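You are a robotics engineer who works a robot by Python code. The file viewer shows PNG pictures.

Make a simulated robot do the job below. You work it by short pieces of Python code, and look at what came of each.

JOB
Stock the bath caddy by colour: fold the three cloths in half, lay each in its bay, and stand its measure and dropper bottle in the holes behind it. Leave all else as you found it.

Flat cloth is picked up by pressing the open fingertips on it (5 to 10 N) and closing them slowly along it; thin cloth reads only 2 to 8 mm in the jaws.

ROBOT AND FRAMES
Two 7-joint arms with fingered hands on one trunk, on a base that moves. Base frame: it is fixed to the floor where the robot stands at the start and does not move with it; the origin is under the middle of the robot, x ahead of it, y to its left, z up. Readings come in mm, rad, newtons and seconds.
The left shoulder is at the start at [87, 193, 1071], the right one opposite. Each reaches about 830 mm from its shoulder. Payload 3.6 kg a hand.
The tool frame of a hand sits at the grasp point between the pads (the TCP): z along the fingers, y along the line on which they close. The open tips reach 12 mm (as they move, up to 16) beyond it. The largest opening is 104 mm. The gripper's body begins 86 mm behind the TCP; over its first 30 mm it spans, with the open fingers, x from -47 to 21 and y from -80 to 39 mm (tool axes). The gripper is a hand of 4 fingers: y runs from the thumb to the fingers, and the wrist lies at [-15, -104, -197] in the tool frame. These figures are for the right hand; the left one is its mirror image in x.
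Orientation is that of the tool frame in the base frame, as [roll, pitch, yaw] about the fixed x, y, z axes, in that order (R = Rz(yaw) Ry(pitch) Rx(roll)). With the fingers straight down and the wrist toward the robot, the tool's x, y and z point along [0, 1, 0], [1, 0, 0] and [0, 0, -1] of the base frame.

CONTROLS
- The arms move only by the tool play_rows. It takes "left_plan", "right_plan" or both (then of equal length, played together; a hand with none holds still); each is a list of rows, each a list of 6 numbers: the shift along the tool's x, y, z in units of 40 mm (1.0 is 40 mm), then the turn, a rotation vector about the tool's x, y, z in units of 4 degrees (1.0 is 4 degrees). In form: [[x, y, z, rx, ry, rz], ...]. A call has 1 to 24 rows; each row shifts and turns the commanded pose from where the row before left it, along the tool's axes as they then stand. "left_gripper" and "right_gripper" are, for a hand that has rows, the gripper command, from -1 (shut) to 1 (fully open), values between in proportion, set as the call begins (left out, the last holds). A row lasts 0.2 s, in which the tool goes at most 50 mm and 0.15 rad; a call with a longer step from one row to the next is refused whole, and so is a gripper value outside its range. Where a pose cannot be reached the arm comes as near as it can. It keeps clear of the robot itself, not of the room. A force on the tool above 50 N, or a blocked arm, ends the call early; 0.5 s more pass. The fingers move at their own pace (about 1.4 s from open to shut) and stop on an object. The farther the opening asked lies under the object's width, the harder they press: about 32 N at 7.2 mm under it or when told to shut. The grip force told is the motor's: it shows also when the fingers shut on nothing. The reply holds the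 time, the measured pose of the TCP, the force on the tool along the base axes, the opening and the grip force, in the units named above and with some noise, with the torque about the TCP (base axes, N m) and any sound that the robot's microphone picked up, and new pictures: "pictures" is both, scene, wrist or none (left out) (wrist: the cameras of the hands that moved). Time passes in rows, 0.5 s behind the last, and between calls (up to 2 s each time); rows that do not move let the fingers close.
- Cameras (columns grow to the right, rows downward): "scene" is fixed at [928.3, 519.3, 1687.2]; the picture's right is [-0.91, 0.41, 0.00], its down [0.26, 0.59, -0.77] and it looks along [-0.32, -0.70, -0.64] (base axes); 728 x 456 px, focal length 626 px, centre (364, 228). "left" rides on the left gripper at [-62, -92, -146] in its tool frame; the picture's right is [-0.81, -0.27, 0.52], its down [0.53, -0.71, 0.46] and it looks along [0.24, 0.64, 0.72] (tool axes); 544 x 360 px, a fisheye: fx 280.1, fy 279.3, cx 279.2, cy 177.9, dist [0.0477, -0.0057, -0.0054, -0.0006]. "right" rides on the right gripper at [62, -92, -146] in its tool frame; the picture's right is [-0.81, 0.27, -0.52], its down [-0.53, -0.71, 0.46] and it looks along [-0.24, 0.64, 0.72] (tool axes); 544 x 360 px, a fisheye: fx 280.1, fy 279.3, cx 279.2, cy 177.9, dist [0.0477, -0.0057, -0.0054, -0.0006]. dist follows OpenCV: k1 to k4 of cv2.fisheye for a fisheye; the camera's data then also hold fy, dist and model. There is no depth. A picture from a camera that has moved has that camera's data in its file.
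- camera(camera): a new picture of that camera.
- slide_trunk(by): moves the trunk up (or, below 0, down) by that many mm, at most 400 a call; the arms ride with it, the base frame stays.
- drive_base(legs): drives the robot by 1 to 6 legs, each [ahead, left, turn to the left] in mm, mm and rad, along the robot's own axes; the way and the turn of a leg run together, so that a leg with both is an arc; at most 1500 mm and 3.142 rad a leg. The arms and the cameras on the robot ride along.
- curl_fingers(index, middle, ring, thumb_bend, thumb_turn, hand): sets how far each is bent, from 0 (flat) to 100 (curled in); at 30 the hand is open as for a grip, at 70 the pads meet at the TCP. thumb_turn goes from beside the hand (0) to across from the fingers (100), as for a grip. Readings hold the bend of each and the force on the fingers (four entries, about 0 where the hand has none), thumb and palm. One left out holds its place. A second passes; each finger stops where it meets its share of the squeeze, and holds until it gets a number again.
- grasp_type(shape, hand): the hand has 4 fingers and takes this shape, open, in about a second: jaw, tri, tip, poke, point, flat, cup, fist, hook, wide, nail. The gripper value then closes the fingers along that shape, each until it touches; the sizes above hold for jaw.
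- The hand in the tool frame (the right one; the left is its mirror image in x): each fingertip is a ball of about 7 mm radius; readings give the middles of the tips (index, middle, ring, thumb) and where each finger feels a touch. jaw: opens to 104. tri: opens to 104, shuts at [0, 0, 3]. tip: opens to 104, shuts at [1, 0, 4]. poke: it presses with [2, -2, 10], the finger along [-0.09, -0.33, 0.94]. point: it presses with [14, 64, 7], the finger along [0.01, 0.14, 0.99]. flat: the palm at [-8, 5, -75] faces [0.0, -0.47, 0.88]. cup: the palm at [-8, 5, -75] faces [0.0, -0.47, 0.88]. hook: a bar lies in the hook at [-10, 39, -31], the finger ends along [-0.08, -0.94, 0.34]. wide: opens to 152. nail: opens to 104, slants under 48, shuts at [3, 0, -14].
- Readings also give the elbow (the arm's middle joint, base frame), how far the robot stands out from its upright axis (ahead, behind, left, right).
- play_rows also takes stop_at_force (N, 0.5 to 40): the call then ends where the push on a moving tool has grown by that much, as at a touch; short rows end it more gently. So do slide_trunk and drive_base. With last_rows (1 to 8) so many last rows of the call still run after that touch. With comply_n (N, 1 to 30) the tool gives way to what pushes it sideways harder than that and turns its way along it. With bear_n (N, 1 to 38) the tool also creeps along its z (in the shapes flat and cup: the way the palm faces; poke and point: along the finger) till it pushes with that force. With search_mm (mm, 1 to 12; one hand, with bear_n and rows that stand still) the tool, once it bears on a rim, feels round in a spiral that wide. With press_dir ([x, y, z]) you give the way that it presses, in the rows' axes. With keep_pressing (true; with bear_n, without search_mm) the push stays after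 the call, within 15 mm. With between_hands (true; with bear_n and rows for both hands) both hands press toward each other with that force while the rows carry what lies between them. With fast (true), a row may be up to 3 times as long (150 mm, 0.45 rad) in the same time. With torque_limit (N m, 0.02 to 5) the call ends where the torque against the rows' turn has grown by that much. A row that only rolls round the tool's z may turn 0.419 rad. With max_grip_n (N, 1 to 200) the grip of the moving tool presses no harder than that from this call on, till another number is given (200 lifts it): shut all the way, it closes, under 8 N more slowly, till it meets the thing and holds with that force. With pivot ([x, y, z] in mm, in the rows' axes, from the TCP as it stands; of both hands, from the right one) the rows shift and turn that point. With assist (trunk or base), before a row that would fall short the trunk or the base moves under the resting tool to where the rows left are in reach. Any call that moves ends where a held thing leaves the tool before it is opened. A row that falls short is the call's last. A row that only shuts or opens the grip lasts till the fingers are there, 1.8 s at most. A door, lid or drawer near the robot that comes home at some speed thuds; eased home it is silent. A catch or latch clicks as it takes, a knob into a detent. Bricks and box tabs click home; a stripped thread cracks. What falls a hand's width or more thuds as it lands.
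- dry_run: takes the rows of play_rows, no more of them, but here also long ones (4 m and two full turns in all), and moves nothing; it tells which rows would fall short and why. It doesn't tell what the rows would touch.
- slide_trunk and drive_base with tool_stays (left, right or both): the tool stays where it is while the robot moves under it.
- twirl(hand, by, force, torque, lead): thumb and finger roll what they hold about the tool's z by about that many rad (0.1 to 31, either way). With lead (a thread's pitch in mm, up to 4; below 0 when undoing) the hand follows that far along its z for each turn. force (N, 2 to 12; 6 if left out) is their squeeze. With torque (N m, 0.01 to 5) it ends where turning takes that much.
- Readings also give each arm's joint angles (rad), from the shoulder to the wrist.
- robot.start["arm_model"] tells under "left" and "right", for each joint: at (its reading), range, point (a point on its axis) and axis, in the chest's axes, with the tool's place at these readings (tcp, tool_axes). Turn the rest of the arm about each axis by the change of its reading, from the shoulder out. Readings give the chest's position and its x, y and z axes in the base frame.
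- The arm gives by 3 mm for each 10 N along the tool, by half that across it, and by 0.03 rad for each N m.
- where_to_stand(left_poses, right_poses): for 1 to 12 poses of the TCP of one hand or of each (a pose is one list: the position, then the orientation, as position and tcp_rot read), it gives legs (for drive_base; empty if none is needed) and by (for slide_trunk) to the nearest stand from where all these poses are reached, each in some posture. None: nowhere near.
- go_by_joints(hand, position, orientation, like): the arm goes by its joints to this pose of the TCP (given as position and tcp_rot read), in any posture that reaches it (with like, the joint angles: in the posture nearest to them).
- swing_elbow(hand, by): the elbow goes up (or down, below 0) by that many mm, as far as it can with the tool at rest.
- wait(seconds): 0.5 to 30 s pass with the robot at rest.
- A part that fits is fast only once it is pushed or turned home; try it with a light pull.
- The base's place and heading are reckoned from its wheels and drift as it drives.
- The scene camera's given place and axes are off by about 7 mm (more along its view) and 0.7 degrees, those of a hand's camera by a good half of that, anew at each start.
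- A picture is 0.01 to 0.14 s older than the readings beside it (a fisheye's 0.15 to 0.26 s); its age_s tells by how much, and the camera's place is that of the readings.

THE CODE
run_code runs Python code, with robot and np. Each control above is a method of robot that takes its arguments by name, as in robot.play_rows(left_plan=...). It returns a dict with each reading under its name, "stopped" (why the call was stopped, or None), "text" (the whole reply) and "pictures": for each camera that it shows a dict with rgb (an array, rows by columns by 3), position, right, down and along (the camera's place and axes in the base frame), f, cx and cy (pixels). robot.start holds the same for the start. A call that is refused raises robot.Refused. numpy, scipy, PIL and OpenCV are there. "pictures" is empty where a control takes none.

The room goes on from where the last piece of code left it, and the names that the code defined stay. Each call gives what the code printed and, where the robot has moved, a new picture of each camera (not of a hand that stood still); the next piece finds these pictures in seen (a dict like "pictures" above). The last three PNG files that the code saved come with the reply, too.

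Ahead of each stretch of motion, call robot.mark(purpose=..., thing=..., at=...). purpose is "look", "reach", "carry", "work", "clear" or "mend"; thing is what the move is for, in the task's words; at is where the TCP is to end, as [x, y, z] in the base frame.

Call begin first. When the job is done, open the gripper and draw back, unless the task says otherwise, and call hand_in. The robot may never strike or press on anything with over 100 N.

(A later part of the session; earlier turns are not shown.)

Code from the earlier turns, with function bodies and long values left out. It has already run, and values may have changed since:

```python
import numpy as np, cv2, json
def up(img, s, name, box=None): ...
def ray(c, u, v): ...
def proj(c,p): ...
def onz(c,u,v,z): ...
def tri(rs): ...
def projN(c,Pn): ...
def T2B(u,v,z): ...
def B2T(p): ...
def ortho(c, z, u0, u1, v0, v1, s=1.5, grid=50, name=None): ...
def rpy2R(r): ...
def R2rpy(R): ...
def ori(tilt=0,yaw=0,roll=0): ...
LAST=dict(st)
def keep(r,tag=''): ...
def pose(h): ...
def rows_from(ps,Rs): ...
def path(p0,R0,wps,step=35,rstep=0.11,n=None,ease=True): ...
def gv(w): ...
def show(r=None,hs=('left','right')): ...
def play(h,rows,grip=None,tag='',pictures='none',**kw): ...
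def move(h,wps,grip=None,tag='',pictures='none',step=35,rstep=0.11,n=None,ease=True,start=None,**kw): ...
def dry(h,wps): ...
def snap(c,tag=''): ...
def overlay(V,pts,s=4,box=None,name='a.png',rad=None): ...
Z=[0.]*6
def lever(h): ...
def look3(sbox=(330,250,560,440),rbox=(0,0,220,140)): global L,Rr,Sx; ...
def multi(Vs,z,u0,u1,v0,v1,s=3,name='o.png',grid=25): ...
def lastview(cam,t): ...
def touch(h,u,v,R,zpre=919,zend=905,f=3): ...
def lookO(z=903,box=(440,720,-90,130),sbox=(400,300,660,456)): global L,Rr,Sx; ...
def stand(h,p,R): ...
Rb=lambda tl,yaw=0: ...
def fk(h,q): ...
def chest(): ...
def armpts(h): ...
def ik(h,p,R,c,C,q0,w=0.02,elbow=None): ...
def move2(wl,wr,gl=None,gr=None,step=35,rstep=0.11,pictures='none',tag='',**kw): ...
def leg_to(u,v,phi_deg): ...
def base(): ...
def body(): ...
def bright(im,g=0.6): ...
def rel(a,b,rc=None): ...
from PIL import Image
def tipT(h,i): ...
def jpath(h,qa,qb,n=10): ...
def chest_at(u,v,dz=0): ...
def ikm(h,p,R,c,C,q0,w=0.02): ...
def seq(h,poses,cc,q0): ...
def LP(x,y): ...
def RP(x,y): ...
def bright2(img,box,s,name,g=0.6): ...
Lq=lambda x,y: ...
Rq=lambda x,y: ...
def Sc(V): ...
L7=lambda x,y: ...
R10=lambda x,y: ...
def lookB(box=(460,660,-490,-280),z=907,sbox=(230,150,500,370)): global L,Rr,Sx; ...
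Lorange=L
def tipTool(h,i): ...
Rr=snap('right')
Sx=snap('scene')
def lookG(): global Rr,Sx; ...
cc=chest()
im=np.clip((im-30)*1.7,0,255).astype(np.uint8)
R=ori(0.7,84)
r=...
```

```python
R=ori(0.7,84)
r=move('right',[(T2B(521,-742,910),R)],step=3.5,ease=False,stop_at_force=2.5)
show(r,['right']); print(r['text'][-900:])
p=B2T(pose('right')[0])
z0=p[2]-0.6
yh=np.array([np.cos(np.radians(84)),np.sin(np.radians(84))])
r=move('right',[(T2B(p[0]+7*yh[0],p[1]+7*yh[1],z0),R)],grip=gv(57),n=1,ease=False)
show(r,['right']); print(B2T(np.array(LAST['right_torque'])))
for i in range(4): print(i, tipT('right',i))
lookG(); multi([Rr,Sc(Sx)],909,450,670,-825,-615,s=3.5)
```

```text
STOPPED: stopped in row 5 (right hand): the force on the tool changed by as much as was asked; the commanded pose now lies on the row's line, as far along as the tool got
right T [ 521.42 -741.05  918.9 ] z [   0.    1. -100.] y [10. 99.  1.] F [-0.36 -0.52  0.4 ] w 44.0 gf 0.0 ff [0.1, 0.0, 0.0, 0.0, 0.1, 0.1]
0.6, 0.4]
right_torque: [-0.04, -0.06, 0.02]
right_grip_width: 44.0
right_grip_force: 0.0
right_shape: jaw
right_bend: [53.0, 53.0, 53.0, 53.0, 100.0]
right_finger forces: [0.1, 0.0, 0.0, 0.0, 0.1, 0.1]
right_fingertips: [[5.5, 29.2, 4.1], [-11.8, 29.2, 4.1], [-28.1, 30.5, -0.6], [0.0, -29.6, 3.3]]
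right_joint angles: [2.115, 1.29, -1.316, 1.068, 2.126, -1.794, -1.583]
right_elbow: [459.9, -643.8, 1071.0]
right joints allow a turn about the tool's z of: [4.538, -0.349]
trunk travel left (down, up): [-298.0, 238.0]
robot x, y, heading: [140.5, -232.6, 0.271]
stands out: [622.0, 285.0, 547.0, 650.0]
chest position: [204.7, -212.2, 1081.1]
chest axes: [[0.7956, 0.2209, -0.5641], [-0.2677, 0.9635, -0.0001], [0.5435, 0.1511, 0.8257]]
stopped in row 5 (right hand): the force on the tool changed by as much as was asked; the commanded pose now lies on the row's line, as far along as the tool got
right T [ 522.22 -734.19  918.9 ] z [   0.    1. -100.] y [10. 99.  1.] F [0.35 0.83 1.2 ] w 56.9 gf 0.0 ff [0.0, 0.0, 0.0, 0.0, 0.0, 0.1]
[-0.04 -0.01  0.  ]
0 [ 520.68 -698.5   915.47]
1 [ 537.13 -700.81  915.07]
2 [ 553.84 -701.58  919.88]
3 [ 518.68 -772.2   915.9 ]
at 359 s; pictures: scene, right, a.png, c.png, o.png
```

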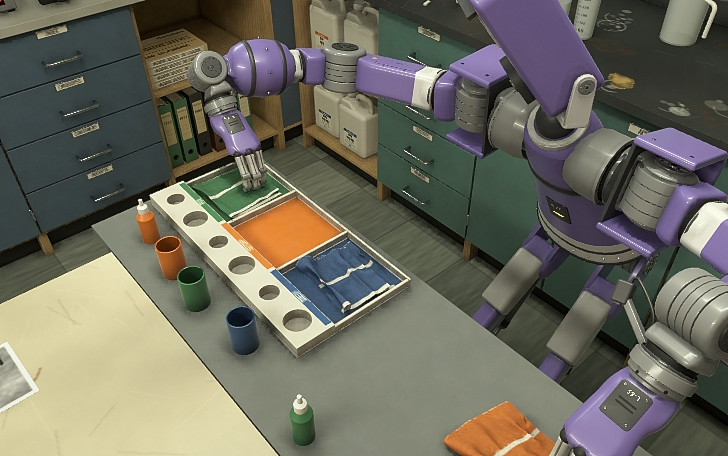

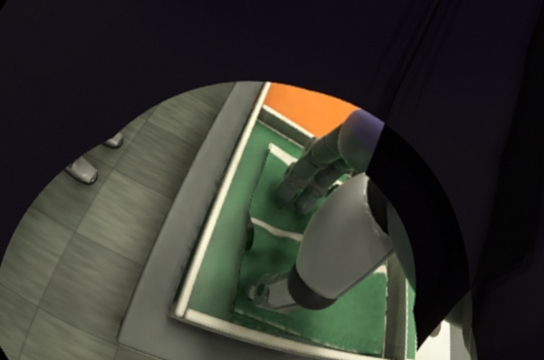

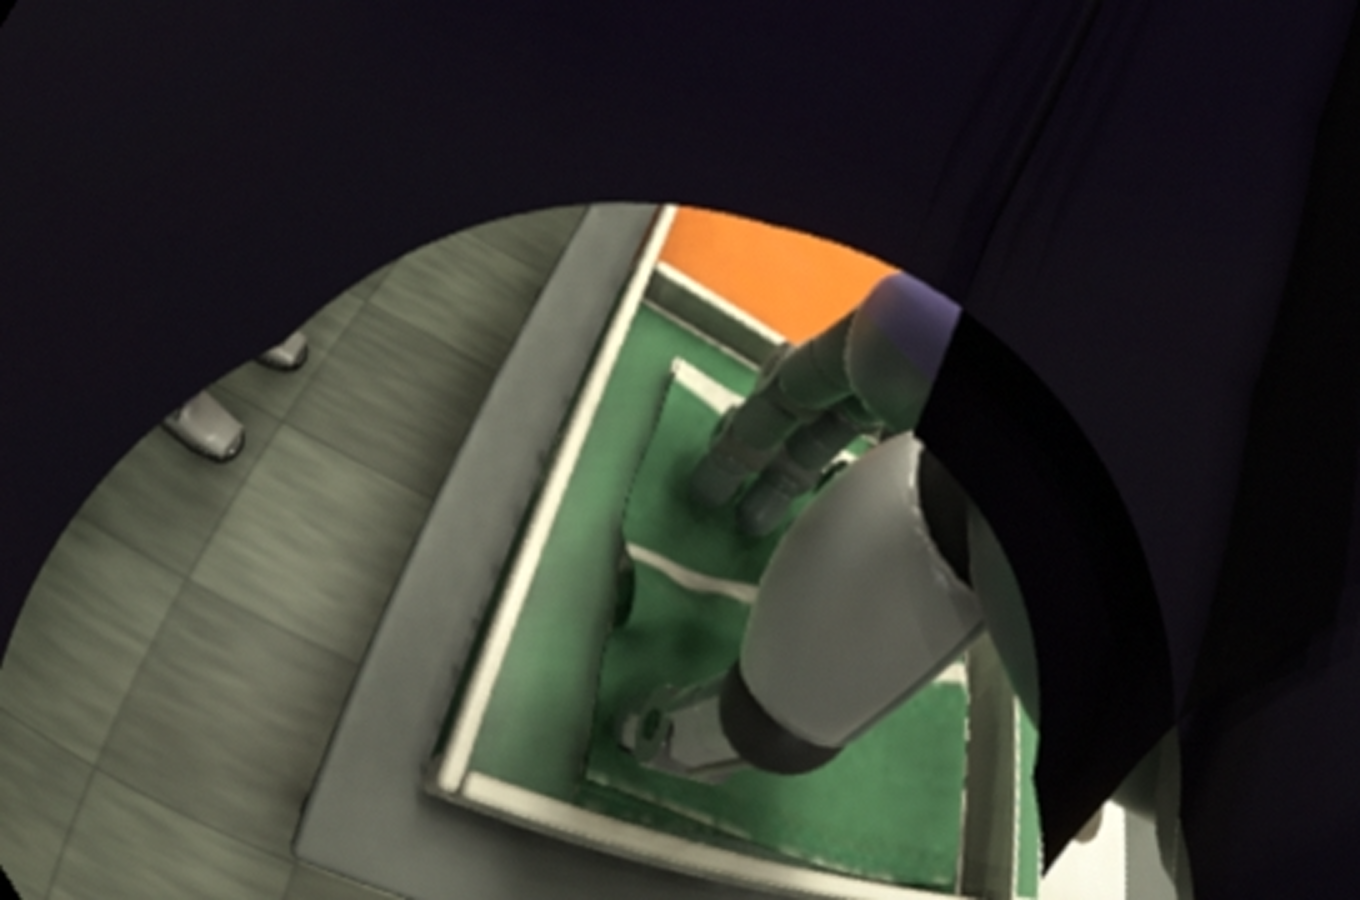

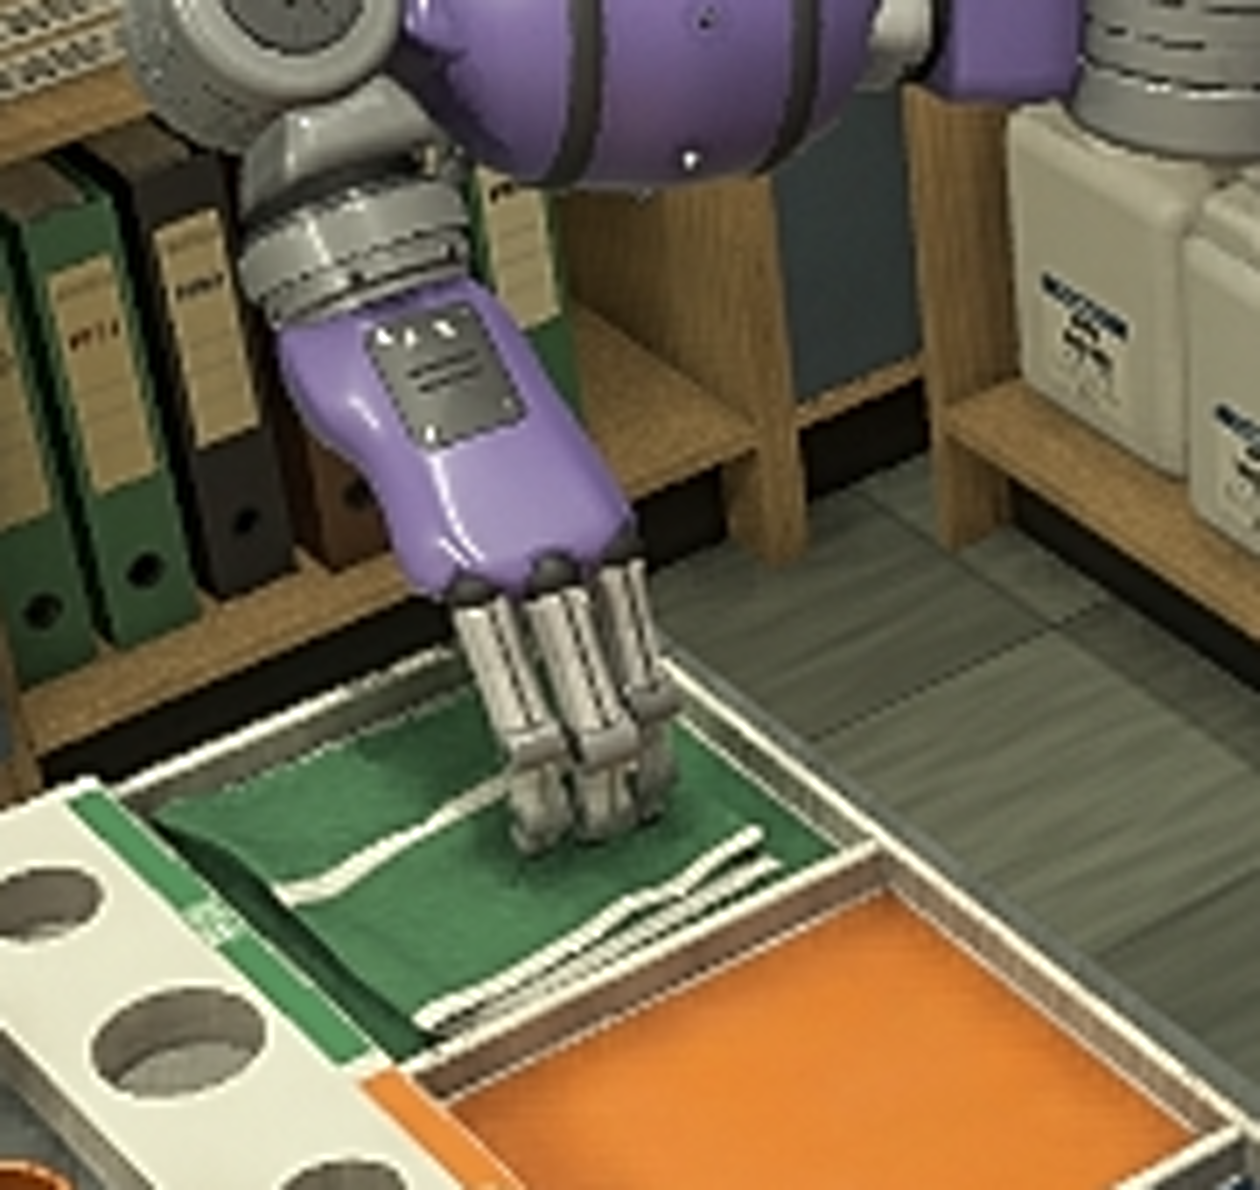

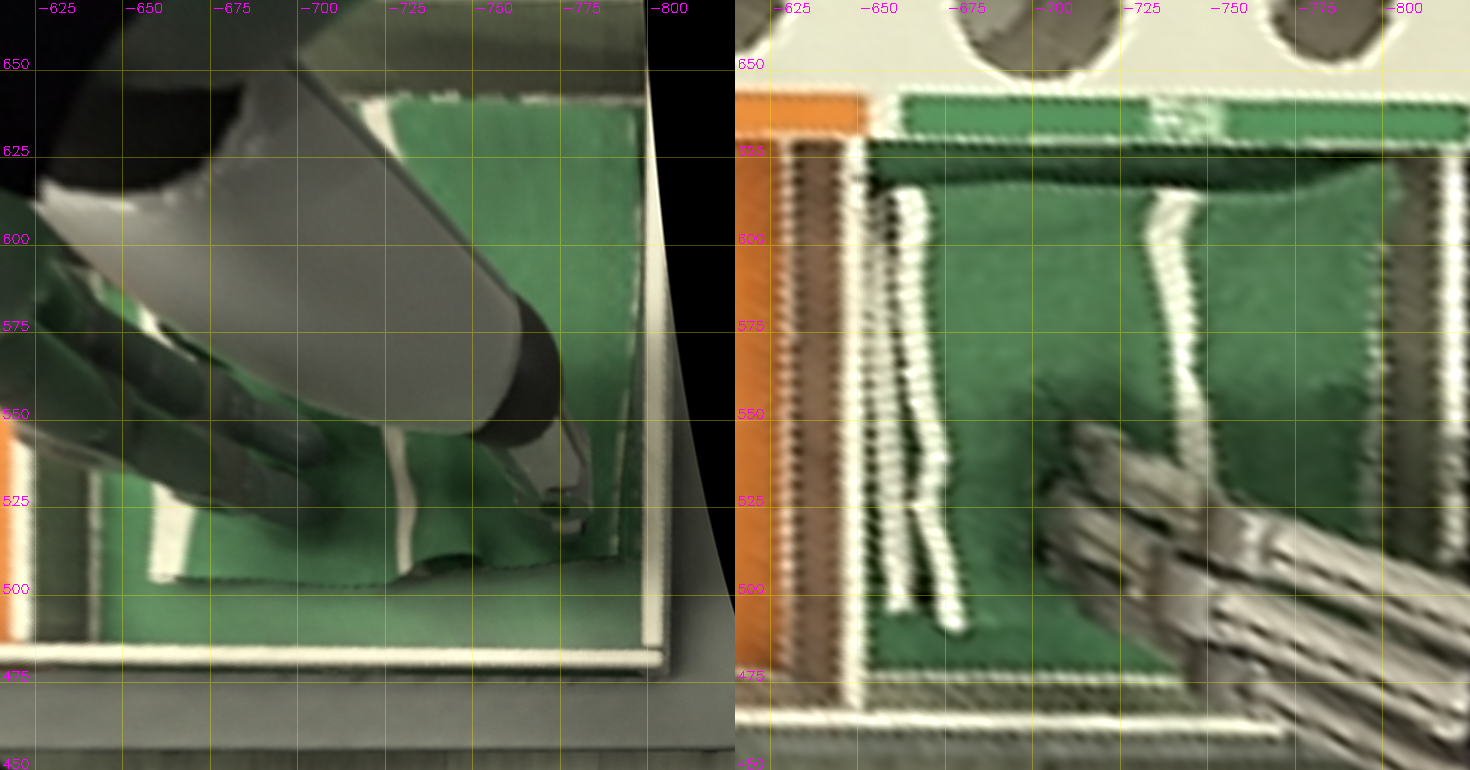

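```python
p=B2T(pose('right')[0])
r=move('right',[(T2B(p[0]-2,p[1]+5,918.3),ori(0.7,84))],grip=gv(67),n=1,ease=False)
show(r,['right'])
robot.mark(purpose='reach',thing='orange cloth',at=list(T2B(664,10,960)))
wr=[(T2B(p[0]-2,p[1]+5,945),ori(0,80)),(T2B(525,-725,1010),ori(0,40)),(T2B(540,-720,1045),ori(0,15))]
wl=[(T2B(655,40,1000),ori(1.5,-5)),(T2B(664,10,960),ori(1.5,-5))]
r=move2(wl,wr,gl=gv(56),step=25,rstep=.13)
show(r)
lookG(); multi([Rr,Sc(Sx)],909,450,670,-825,-615,s=3.5)
```

```text
right T [ 520.41 -729.06  919.2 ] z [   0.    1. -100.] y [10. 99.  1.] F [0.49 0.59 1.1 ] w 68.9 gf 0.1 ff [0.1, 0.0, 0.0, 0.0, 0.1, 0.0]
left T [663.61   8.57 959.9 ] z [   3.    0. -100.] y [100.  -8.   3.] F [-0.06  0.85 -0.5 ] w 55.1 gf 0.2 ff [0.0, 0.0, 0.0, 0.0, 0.0, 0.0]
right T [ 539.89 -721.09 1046.1 ] z [  -0.    1. -100.] y [97. 25.  0.] F [ 0.65  0.43 -0.8 ] w 65.8 gf 0.0 ff [0.0, 0.1, 0.0, 0.0, 0.0, 0.1]
at 362 s; pictures: scene, right, left, a.png, c.png, o.png
```

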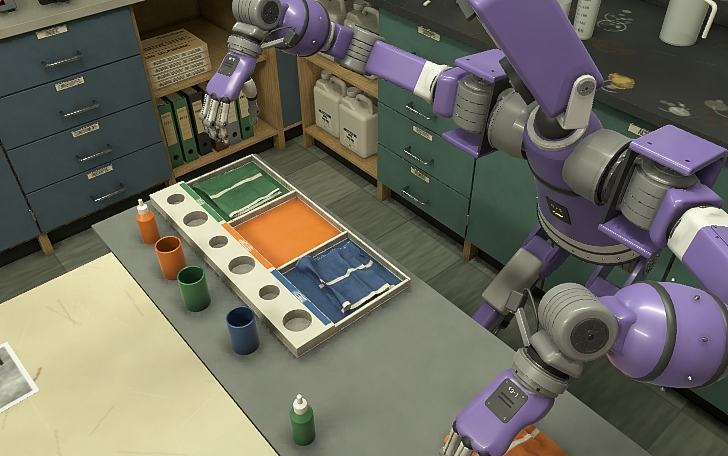

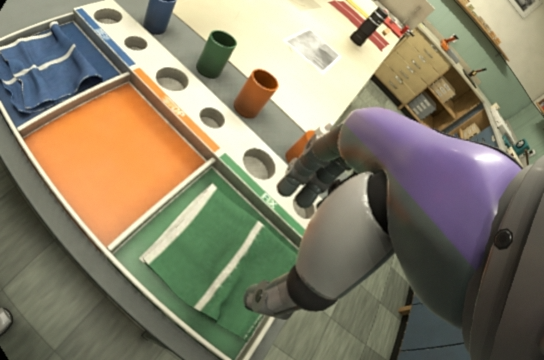

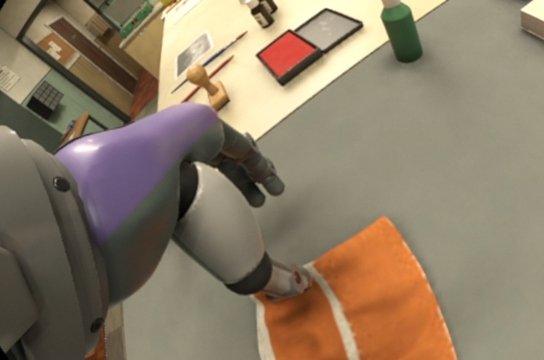

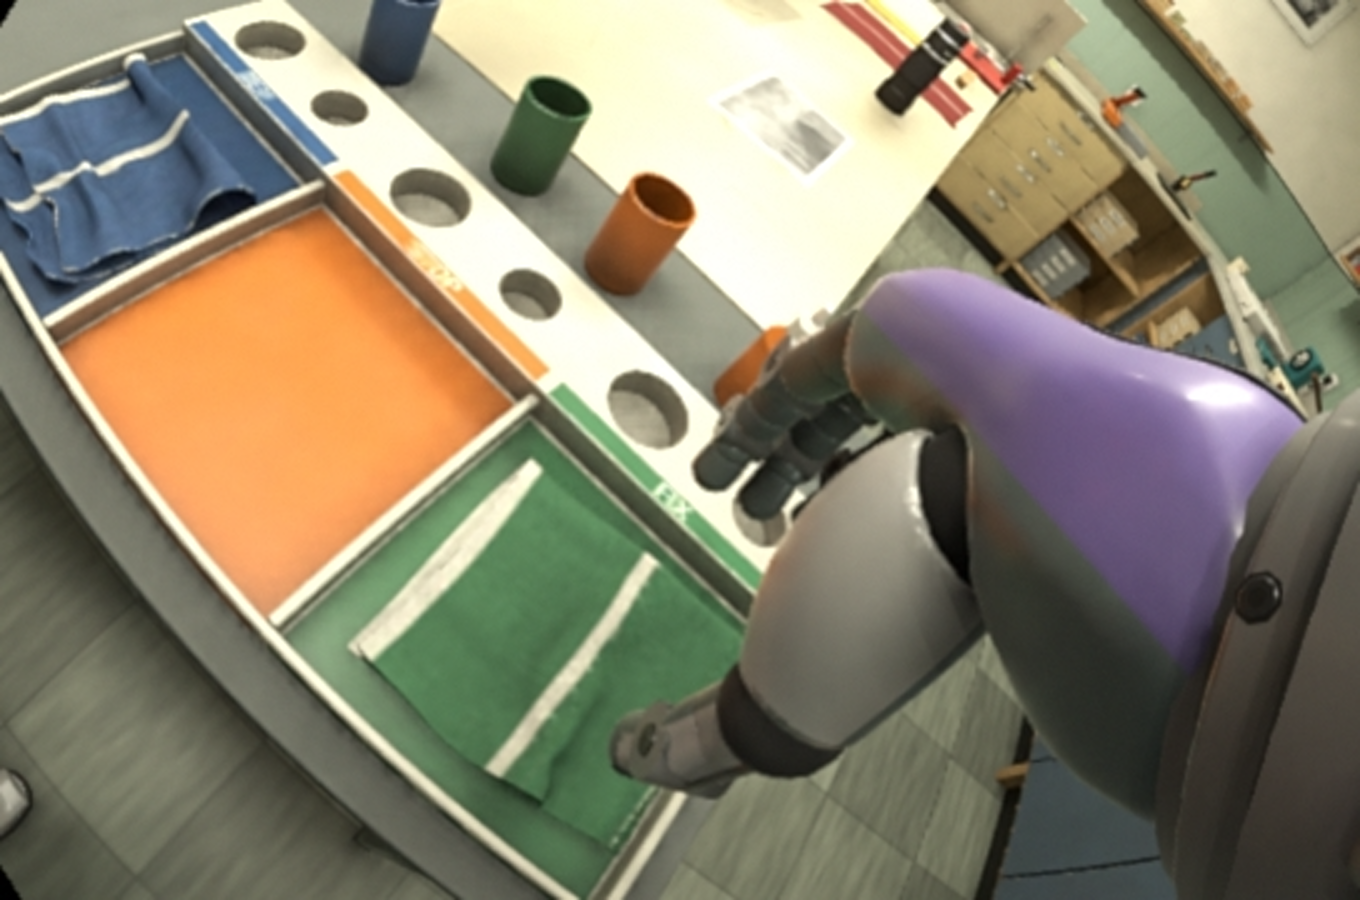

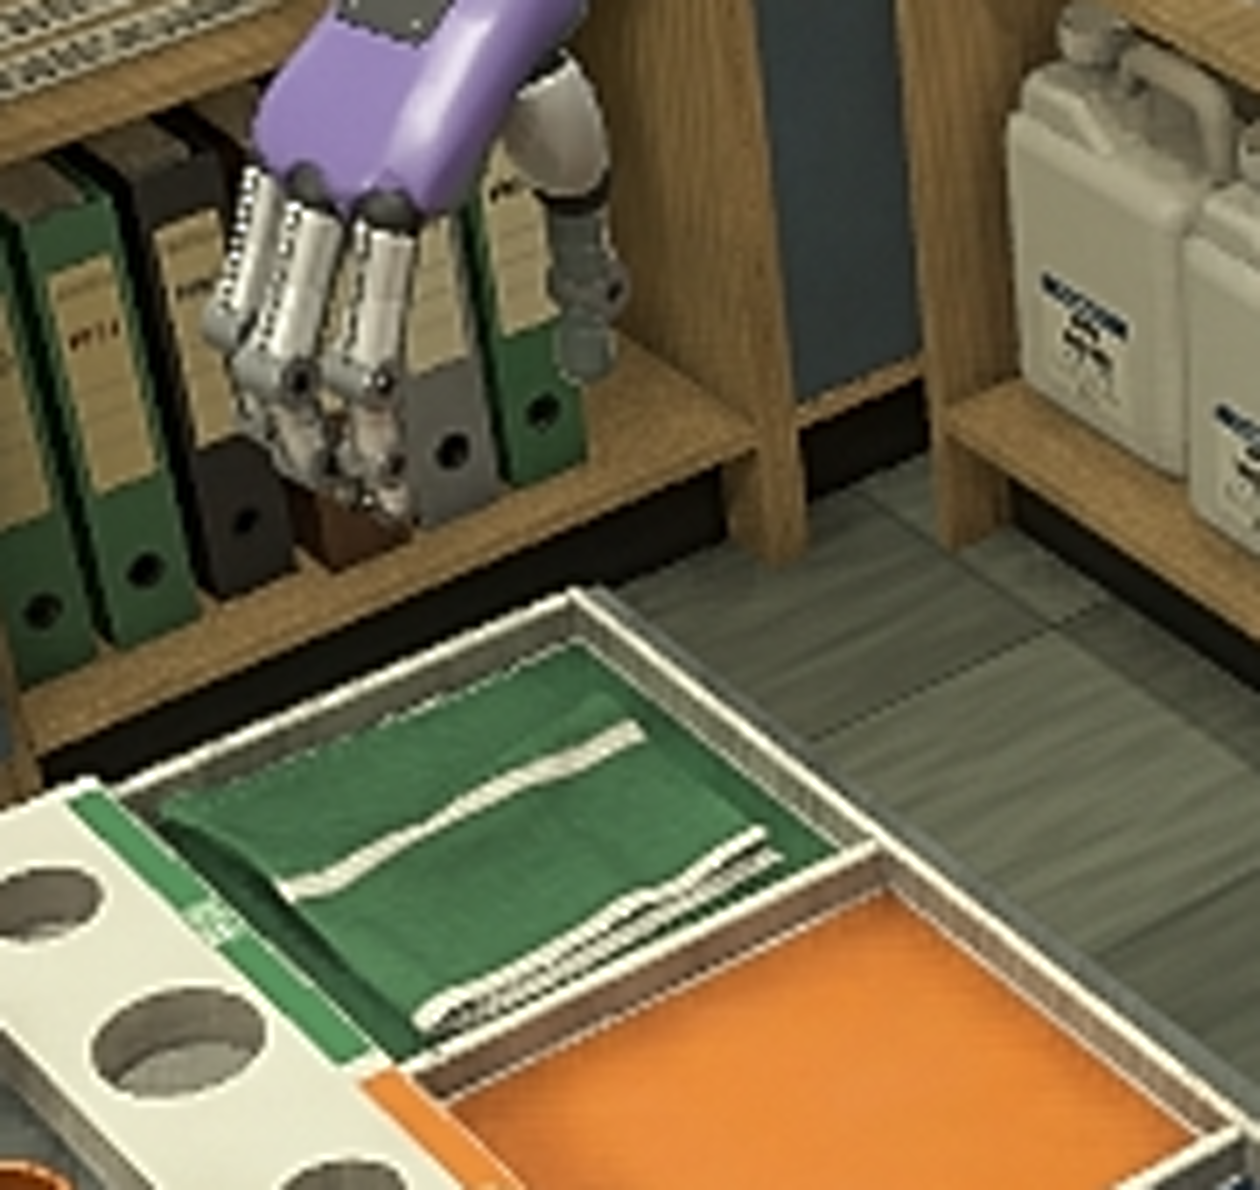

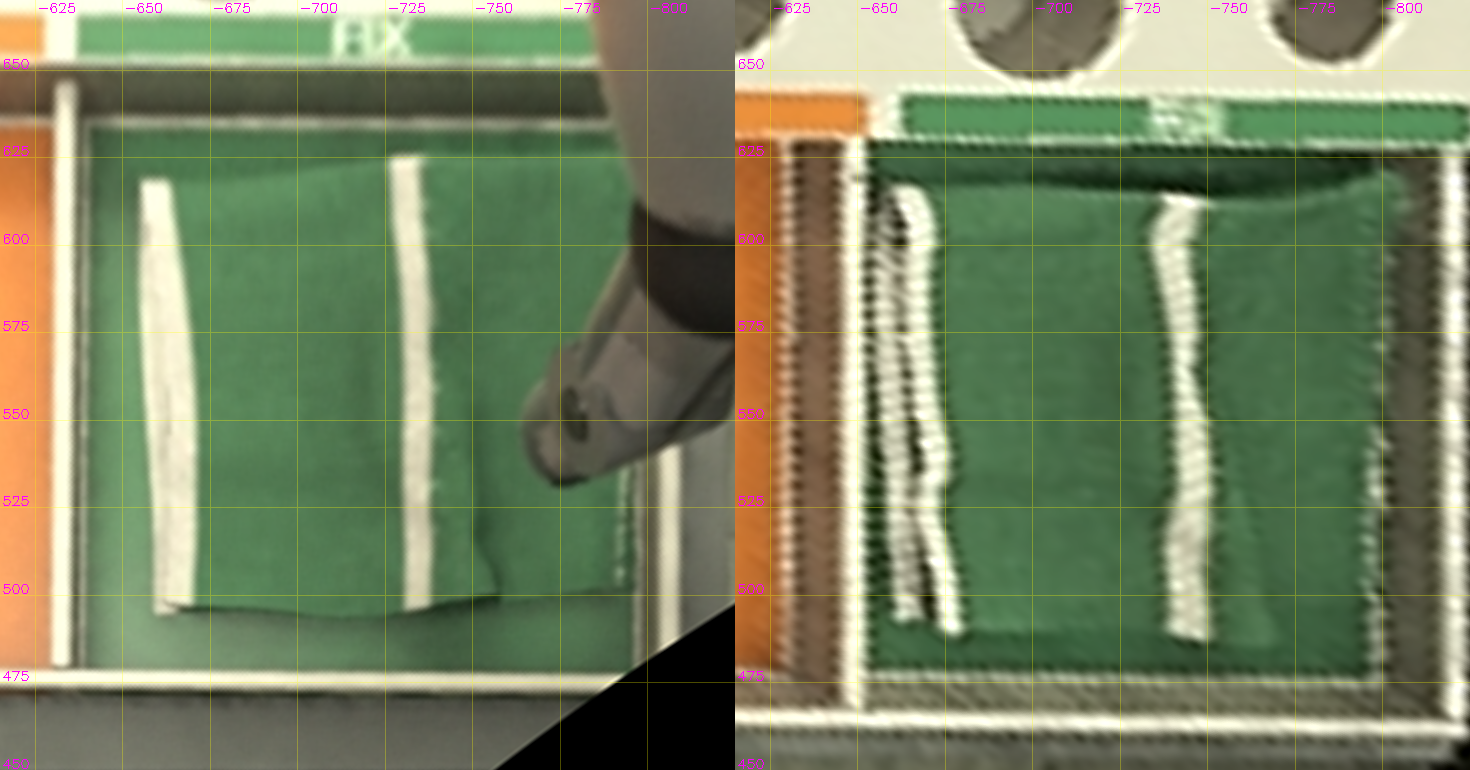

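```python
L=snap('left'); multi([L,Lorange],908,510,700,-80,120,s=4)
for i in range(4): print(i, tipT('left',i))
```

```text
0 [698.32   0.13 956.4 ]
1 [699.76  17.27 957.11]
2 [701.63  33.15 960.12]
3 [628.11  11.3  955.75]
at 362 s; pictures: o.png
```

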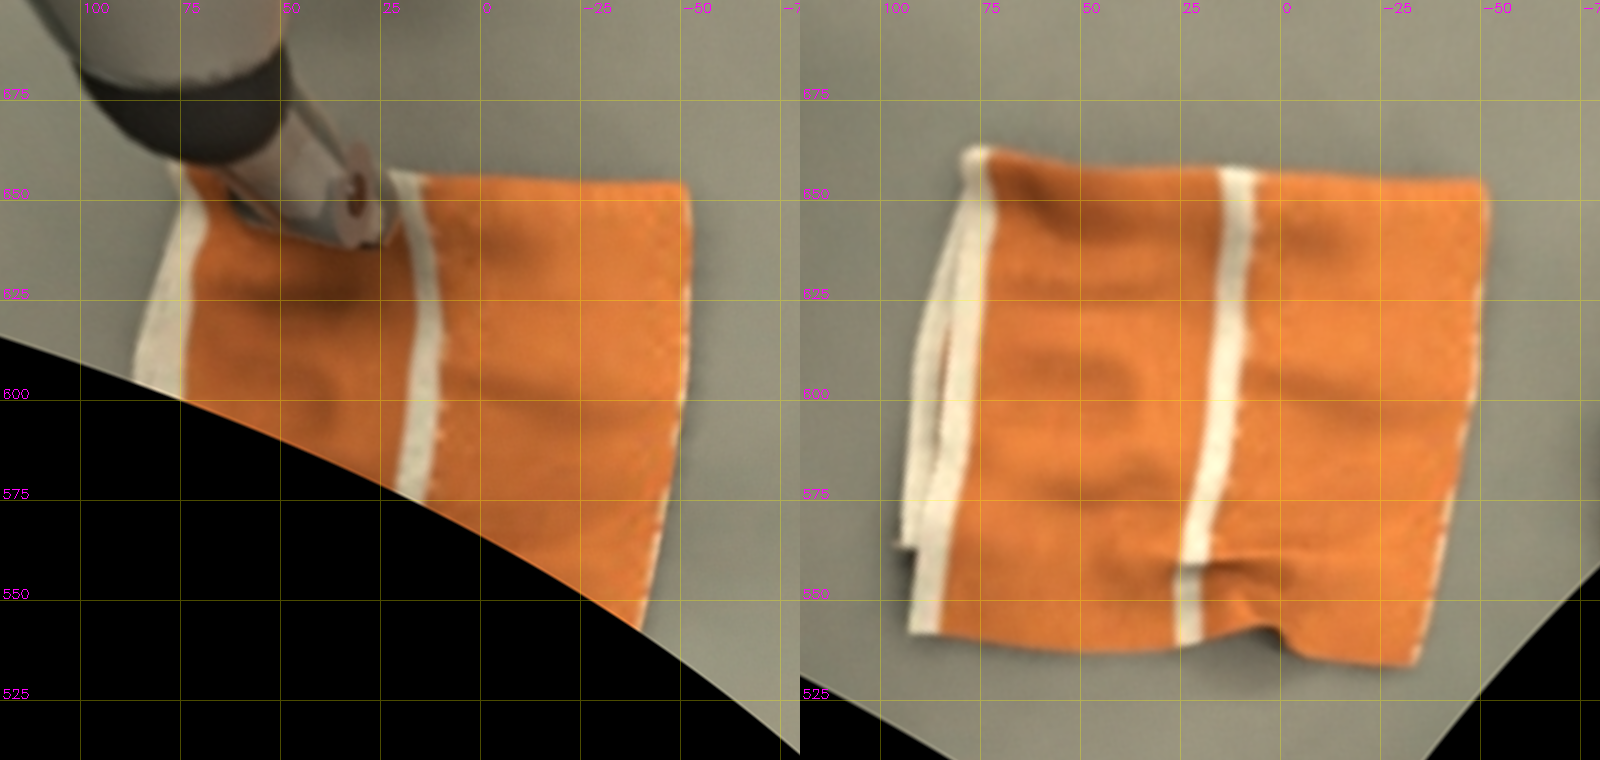

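```python
robot.mark(purpose='reach',thing='orange cloth',at=list(T2B(637,14,913)))
R=ori(1.5,-4)
r=move('left',[(T2B(659,11,922),R)],step=16,ease=False)
r=move('left',[(T2B(659,11,907),R)],step=3.5,ease=False,stop_at_force=1.5)
show(r,['left'])
for i in range(4): print(i, tipT('left',i))
p=B2T(pose('left')[0])
R=ori(0,-4)
r=move('left',[(T2B(p[0]-22,p[1]+1.5,p[2]-1.1),R)],grip=gv(26),n=3,ease=False,max_grip_n=6)
show(r,['left'])
for i in range(4): print(i, tipT('left',i))
L=snap('left'); up(L['rgb'],2.5,'a.png'); Sx=snap('scene'); up(Sx['rgb'],7,'c.png',(410,350,590,456))
```

```text
STOPPED: stopped in row 5 (left hand): the force on the tool changed by as much as was asked; the commanded pose now lies on the row's line, as far along as the tool got
left T [658.96  11.52 912.9 ] z [   3.   -1. -100.] y [100.  -7.   3.] F [ 0.92 -0.07  0.9 ] w 55.2 gf 0.0 ff [0.0, 0.1, 0.0, 0.0, 0.1, 0.1]
0 [693.8    3.6  909.44]
1 [694.96  20.76 909.93]
2 [696.58  36.71 912.75]
3 [623.41  13.64 908.79]
left T [636.72  14.29 912.3 ] z [   1.    0. -100.] y [100.  -7.   1.] F [0. 0. 2.] w 30.7 gf 3.7 ff [0.0, 0.0, 0.1, 0.1, 0.0, 0.1]
0 [656.82   7.25 908.8 ]
1 [659.7   23.39 908.35]
2 [657.61  40.46 912.26]
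3 [615.71  14.6  908.98]
at 366 s; pictures: scene, left, a.png, c.png
```

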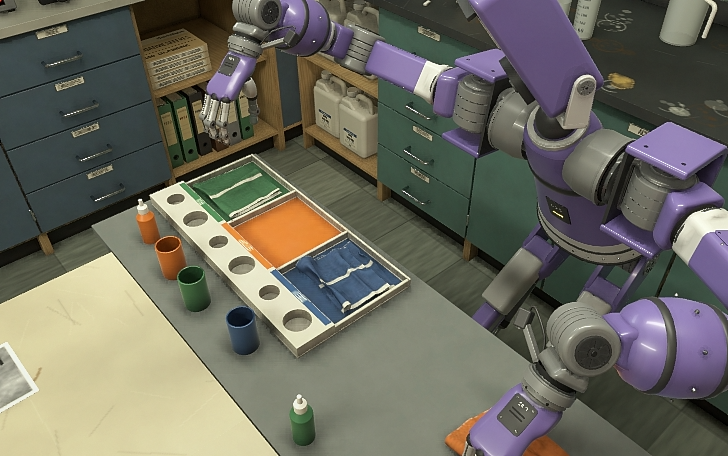

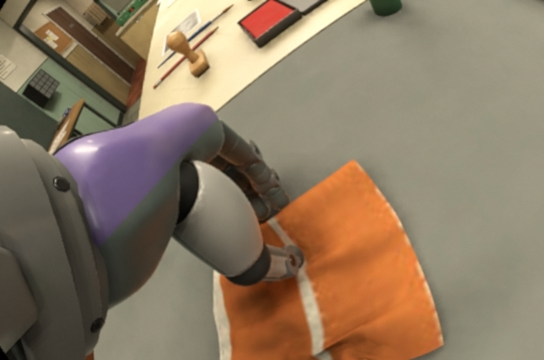

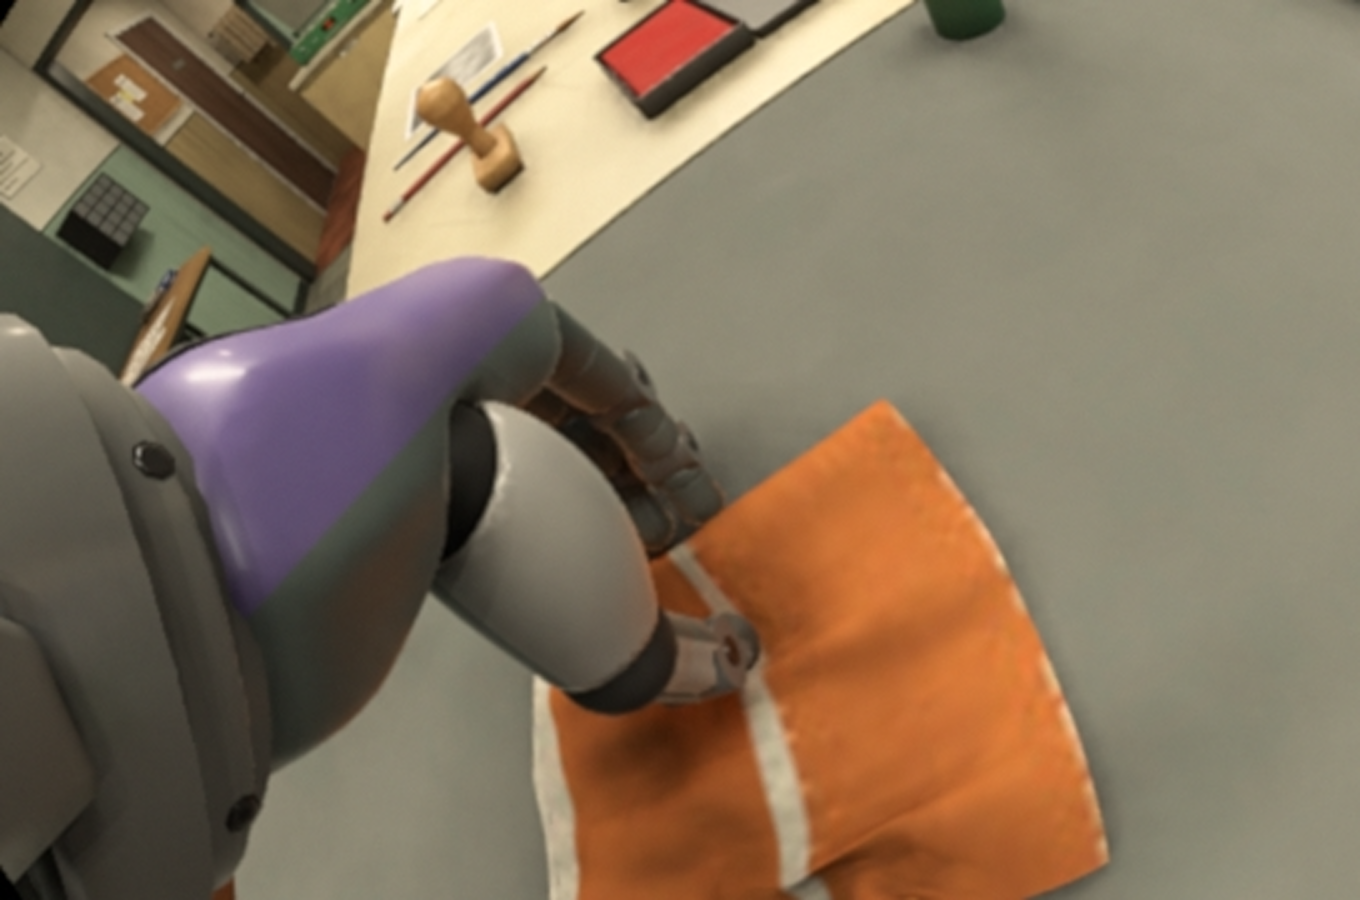

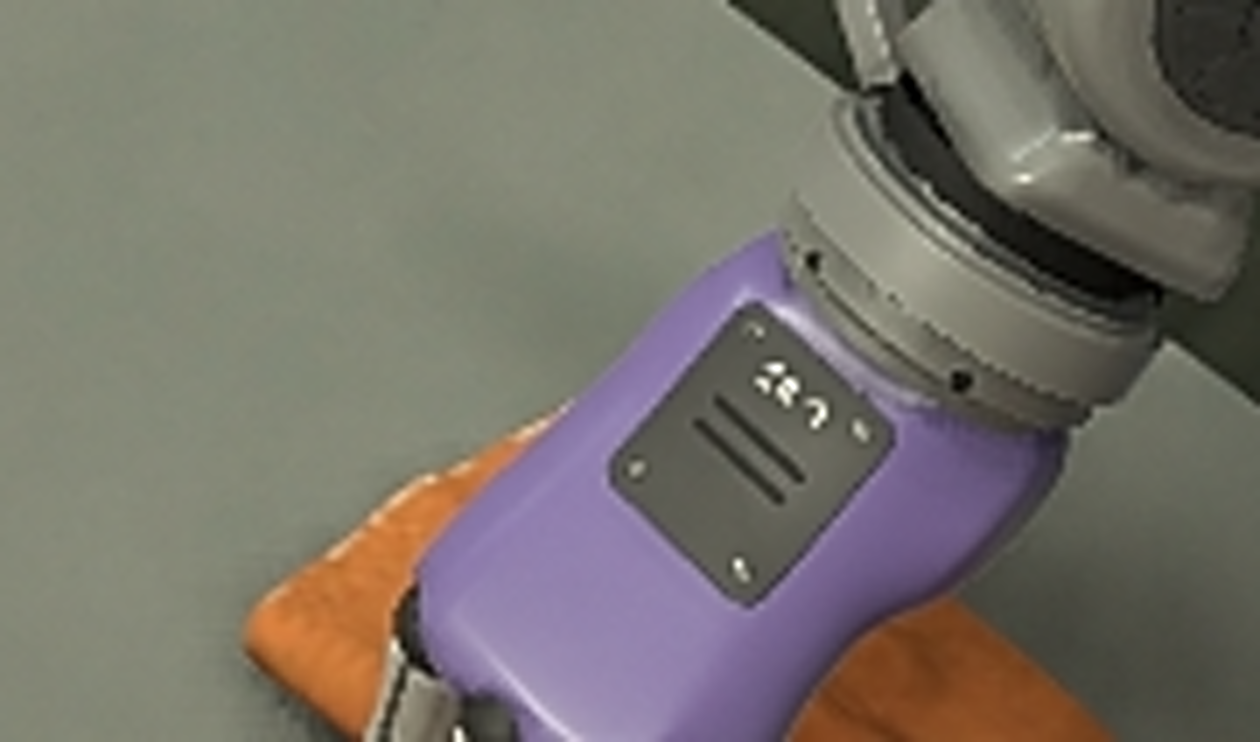

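```python
r=play('left',[Z]*8,grip=-1,max_grip_n=6)
show(r,['left'])
for i in range(4): print(i, tipTool('left',i))
L=snap('left'); up(L['rgb'],6,'b.png',(170,150,370,330))
r=play('left',[Z]*2,grip=-1,max_grip_n=20)
show(r,['left'])
for i in range(4): print(i, tipTool('left',i))
L=snap('left'); up(L['rgb'],6,'a.png',(170,150,370,330))
```

```text
left T [635.64  14.51 913.1 ] z [   0.    0. -100.] y [100.  -7.   0.] F [-1.62 -0.87  2.9 ] w 0.0 gf 6.3 ff [0.1, 0.0, 0.0, 0.1, 0.0, 0.0]
0 [-5.   0.4  3.3]
1 [9.8 0.9 3.2]
2 [28.  -0.5  0.2]
3 [  0.2 -14.1   3. ]
left T [635.41  14.79 913.1 ] z [   0.    0. -100.] y [100.  -7.   0.] F [-2.05 -0.22  2.7 ] w 0.0 gf 20.2 ff [0.0, 0.0, 0.0, 0.0, 0.1, 0.0]
0 [-6.4  0.4  3.5]
1 [10.8 -1.   2.3]
2 [28.  -0.5  0.2]
3 [ -0.2 -12.5   2.1]
at 368 s; pictures: scene, left, b.png, a.png
```

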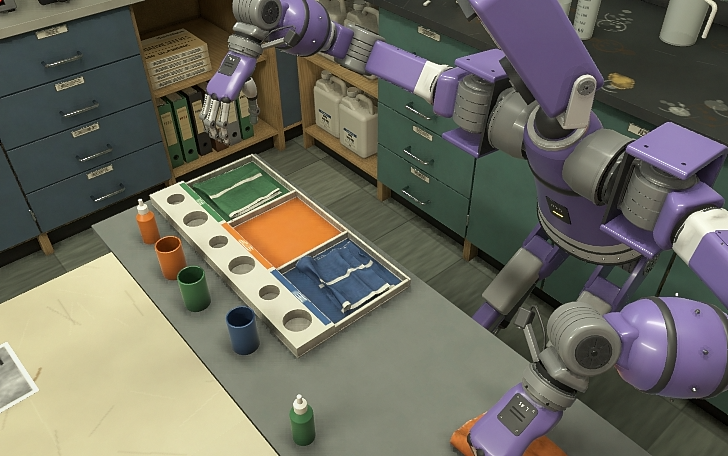

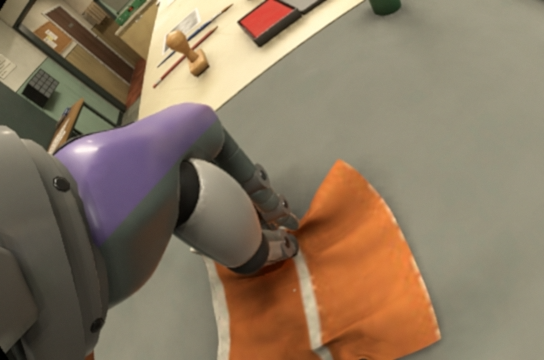

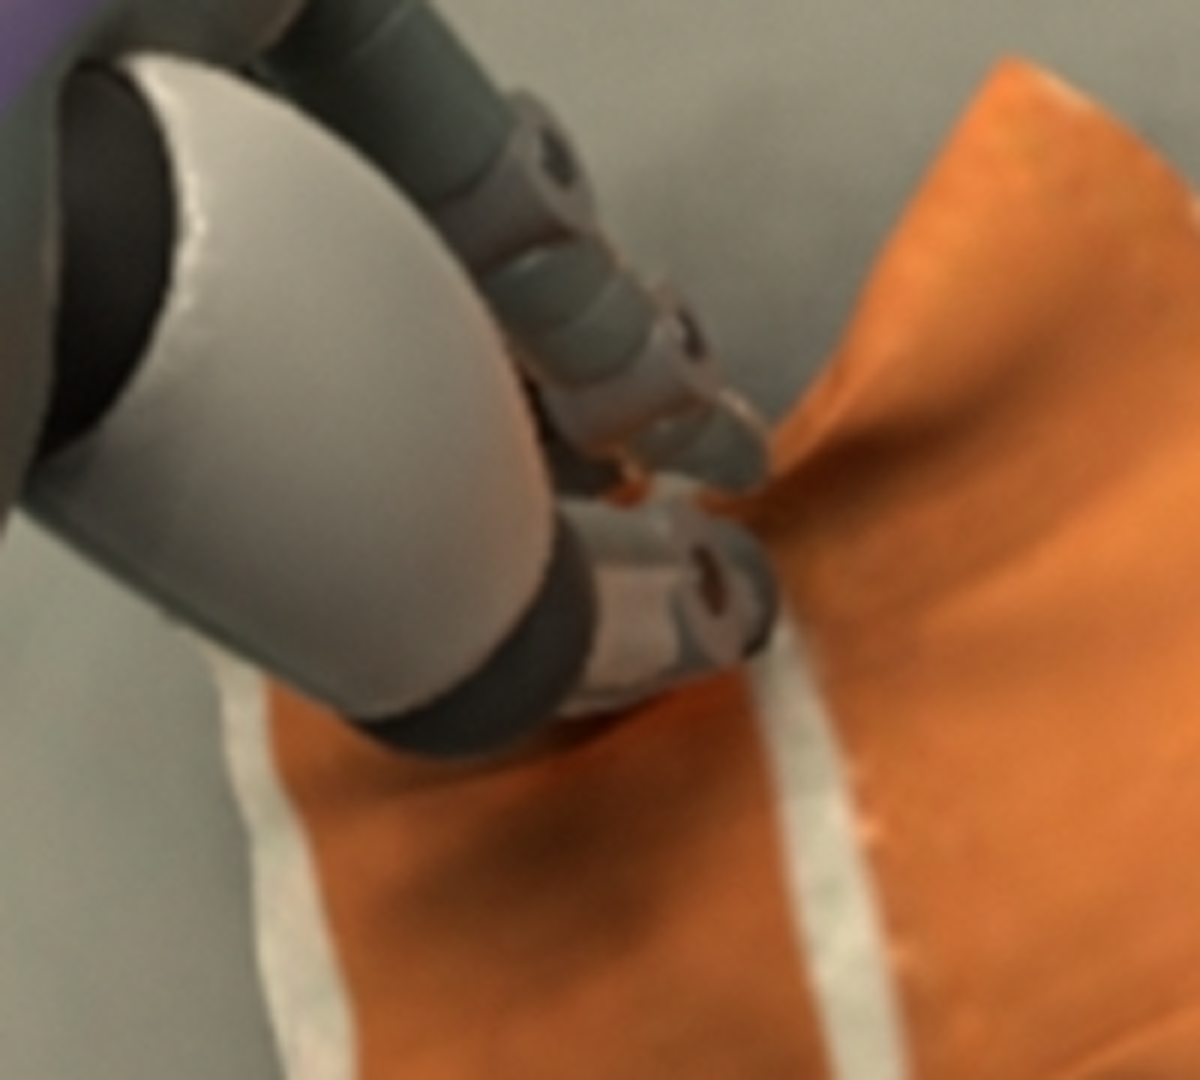

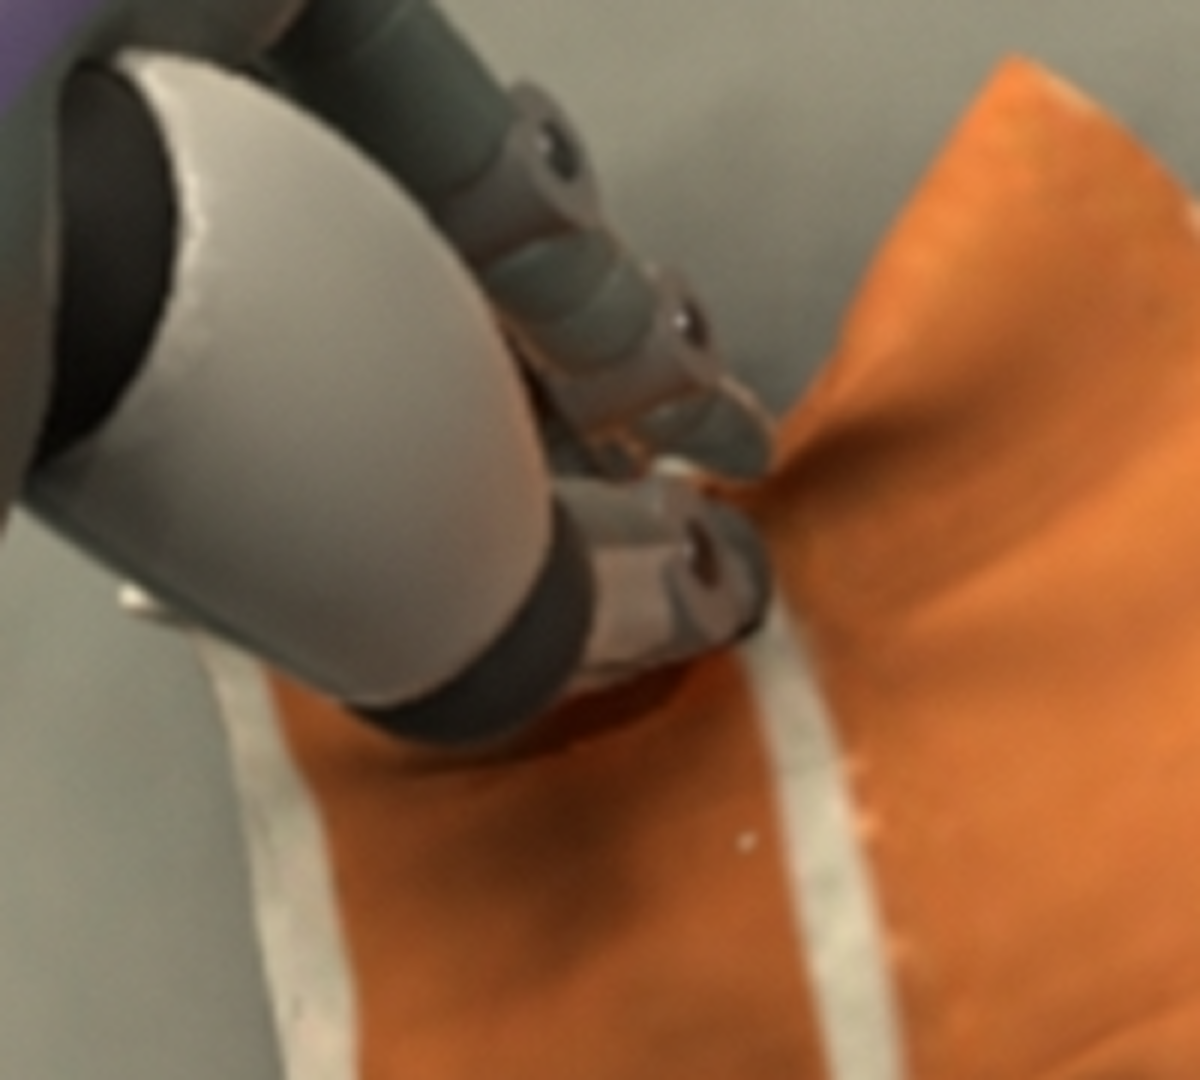

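```python
robot.mark(purpose='carry',thing='orange cloth',at=list(T2B(608,-550,936)))
r=move('left',[(T2B(626,15,965),ori(-3,-4)),(T2B(604,14,1020),ori(-3,-4)),(T2B(580,-25,1070),ori(-2,-4))],step=18)
show(r,['left'])
for i in range(4): print(i, tipTool('left',i))
L=snap('left'); up(L['rgb'],5,'a.png',(170,130,430,360)); Sx=snap('scene'); up(Sx['rgb'],7,'c.png',(400,280,580,456))
print(B2T(onz(Sx,100,218,0)),B2T(onz(Sx,230,165,0)),B2T(onz(Sx,380,200,0)))
```

```text
left T [ 581.16  -24.03 1069.5 ] z [  -4.    0. -100.] y [100.  -7.  -4.] F [ 1.16  0.39 -0.1 ] w 0.0 gf 20.0 ff [0.0, 0.0, 0.0, 0.1, 0.1, 0.0]
0 [-5.8  2.6  3.4]
1 [11.7 -2.   3. ]
2 [28.  -0.5  0.2]
3 [ -0.4 -10.6   3.2]
[  529.68 -2074.6      0.  ] [ -102.21 -2056.02     0.  ] [ -458.26 -1385.18     0.  ]
at 372 s; pictures: scene, left, a.png, c.png
```

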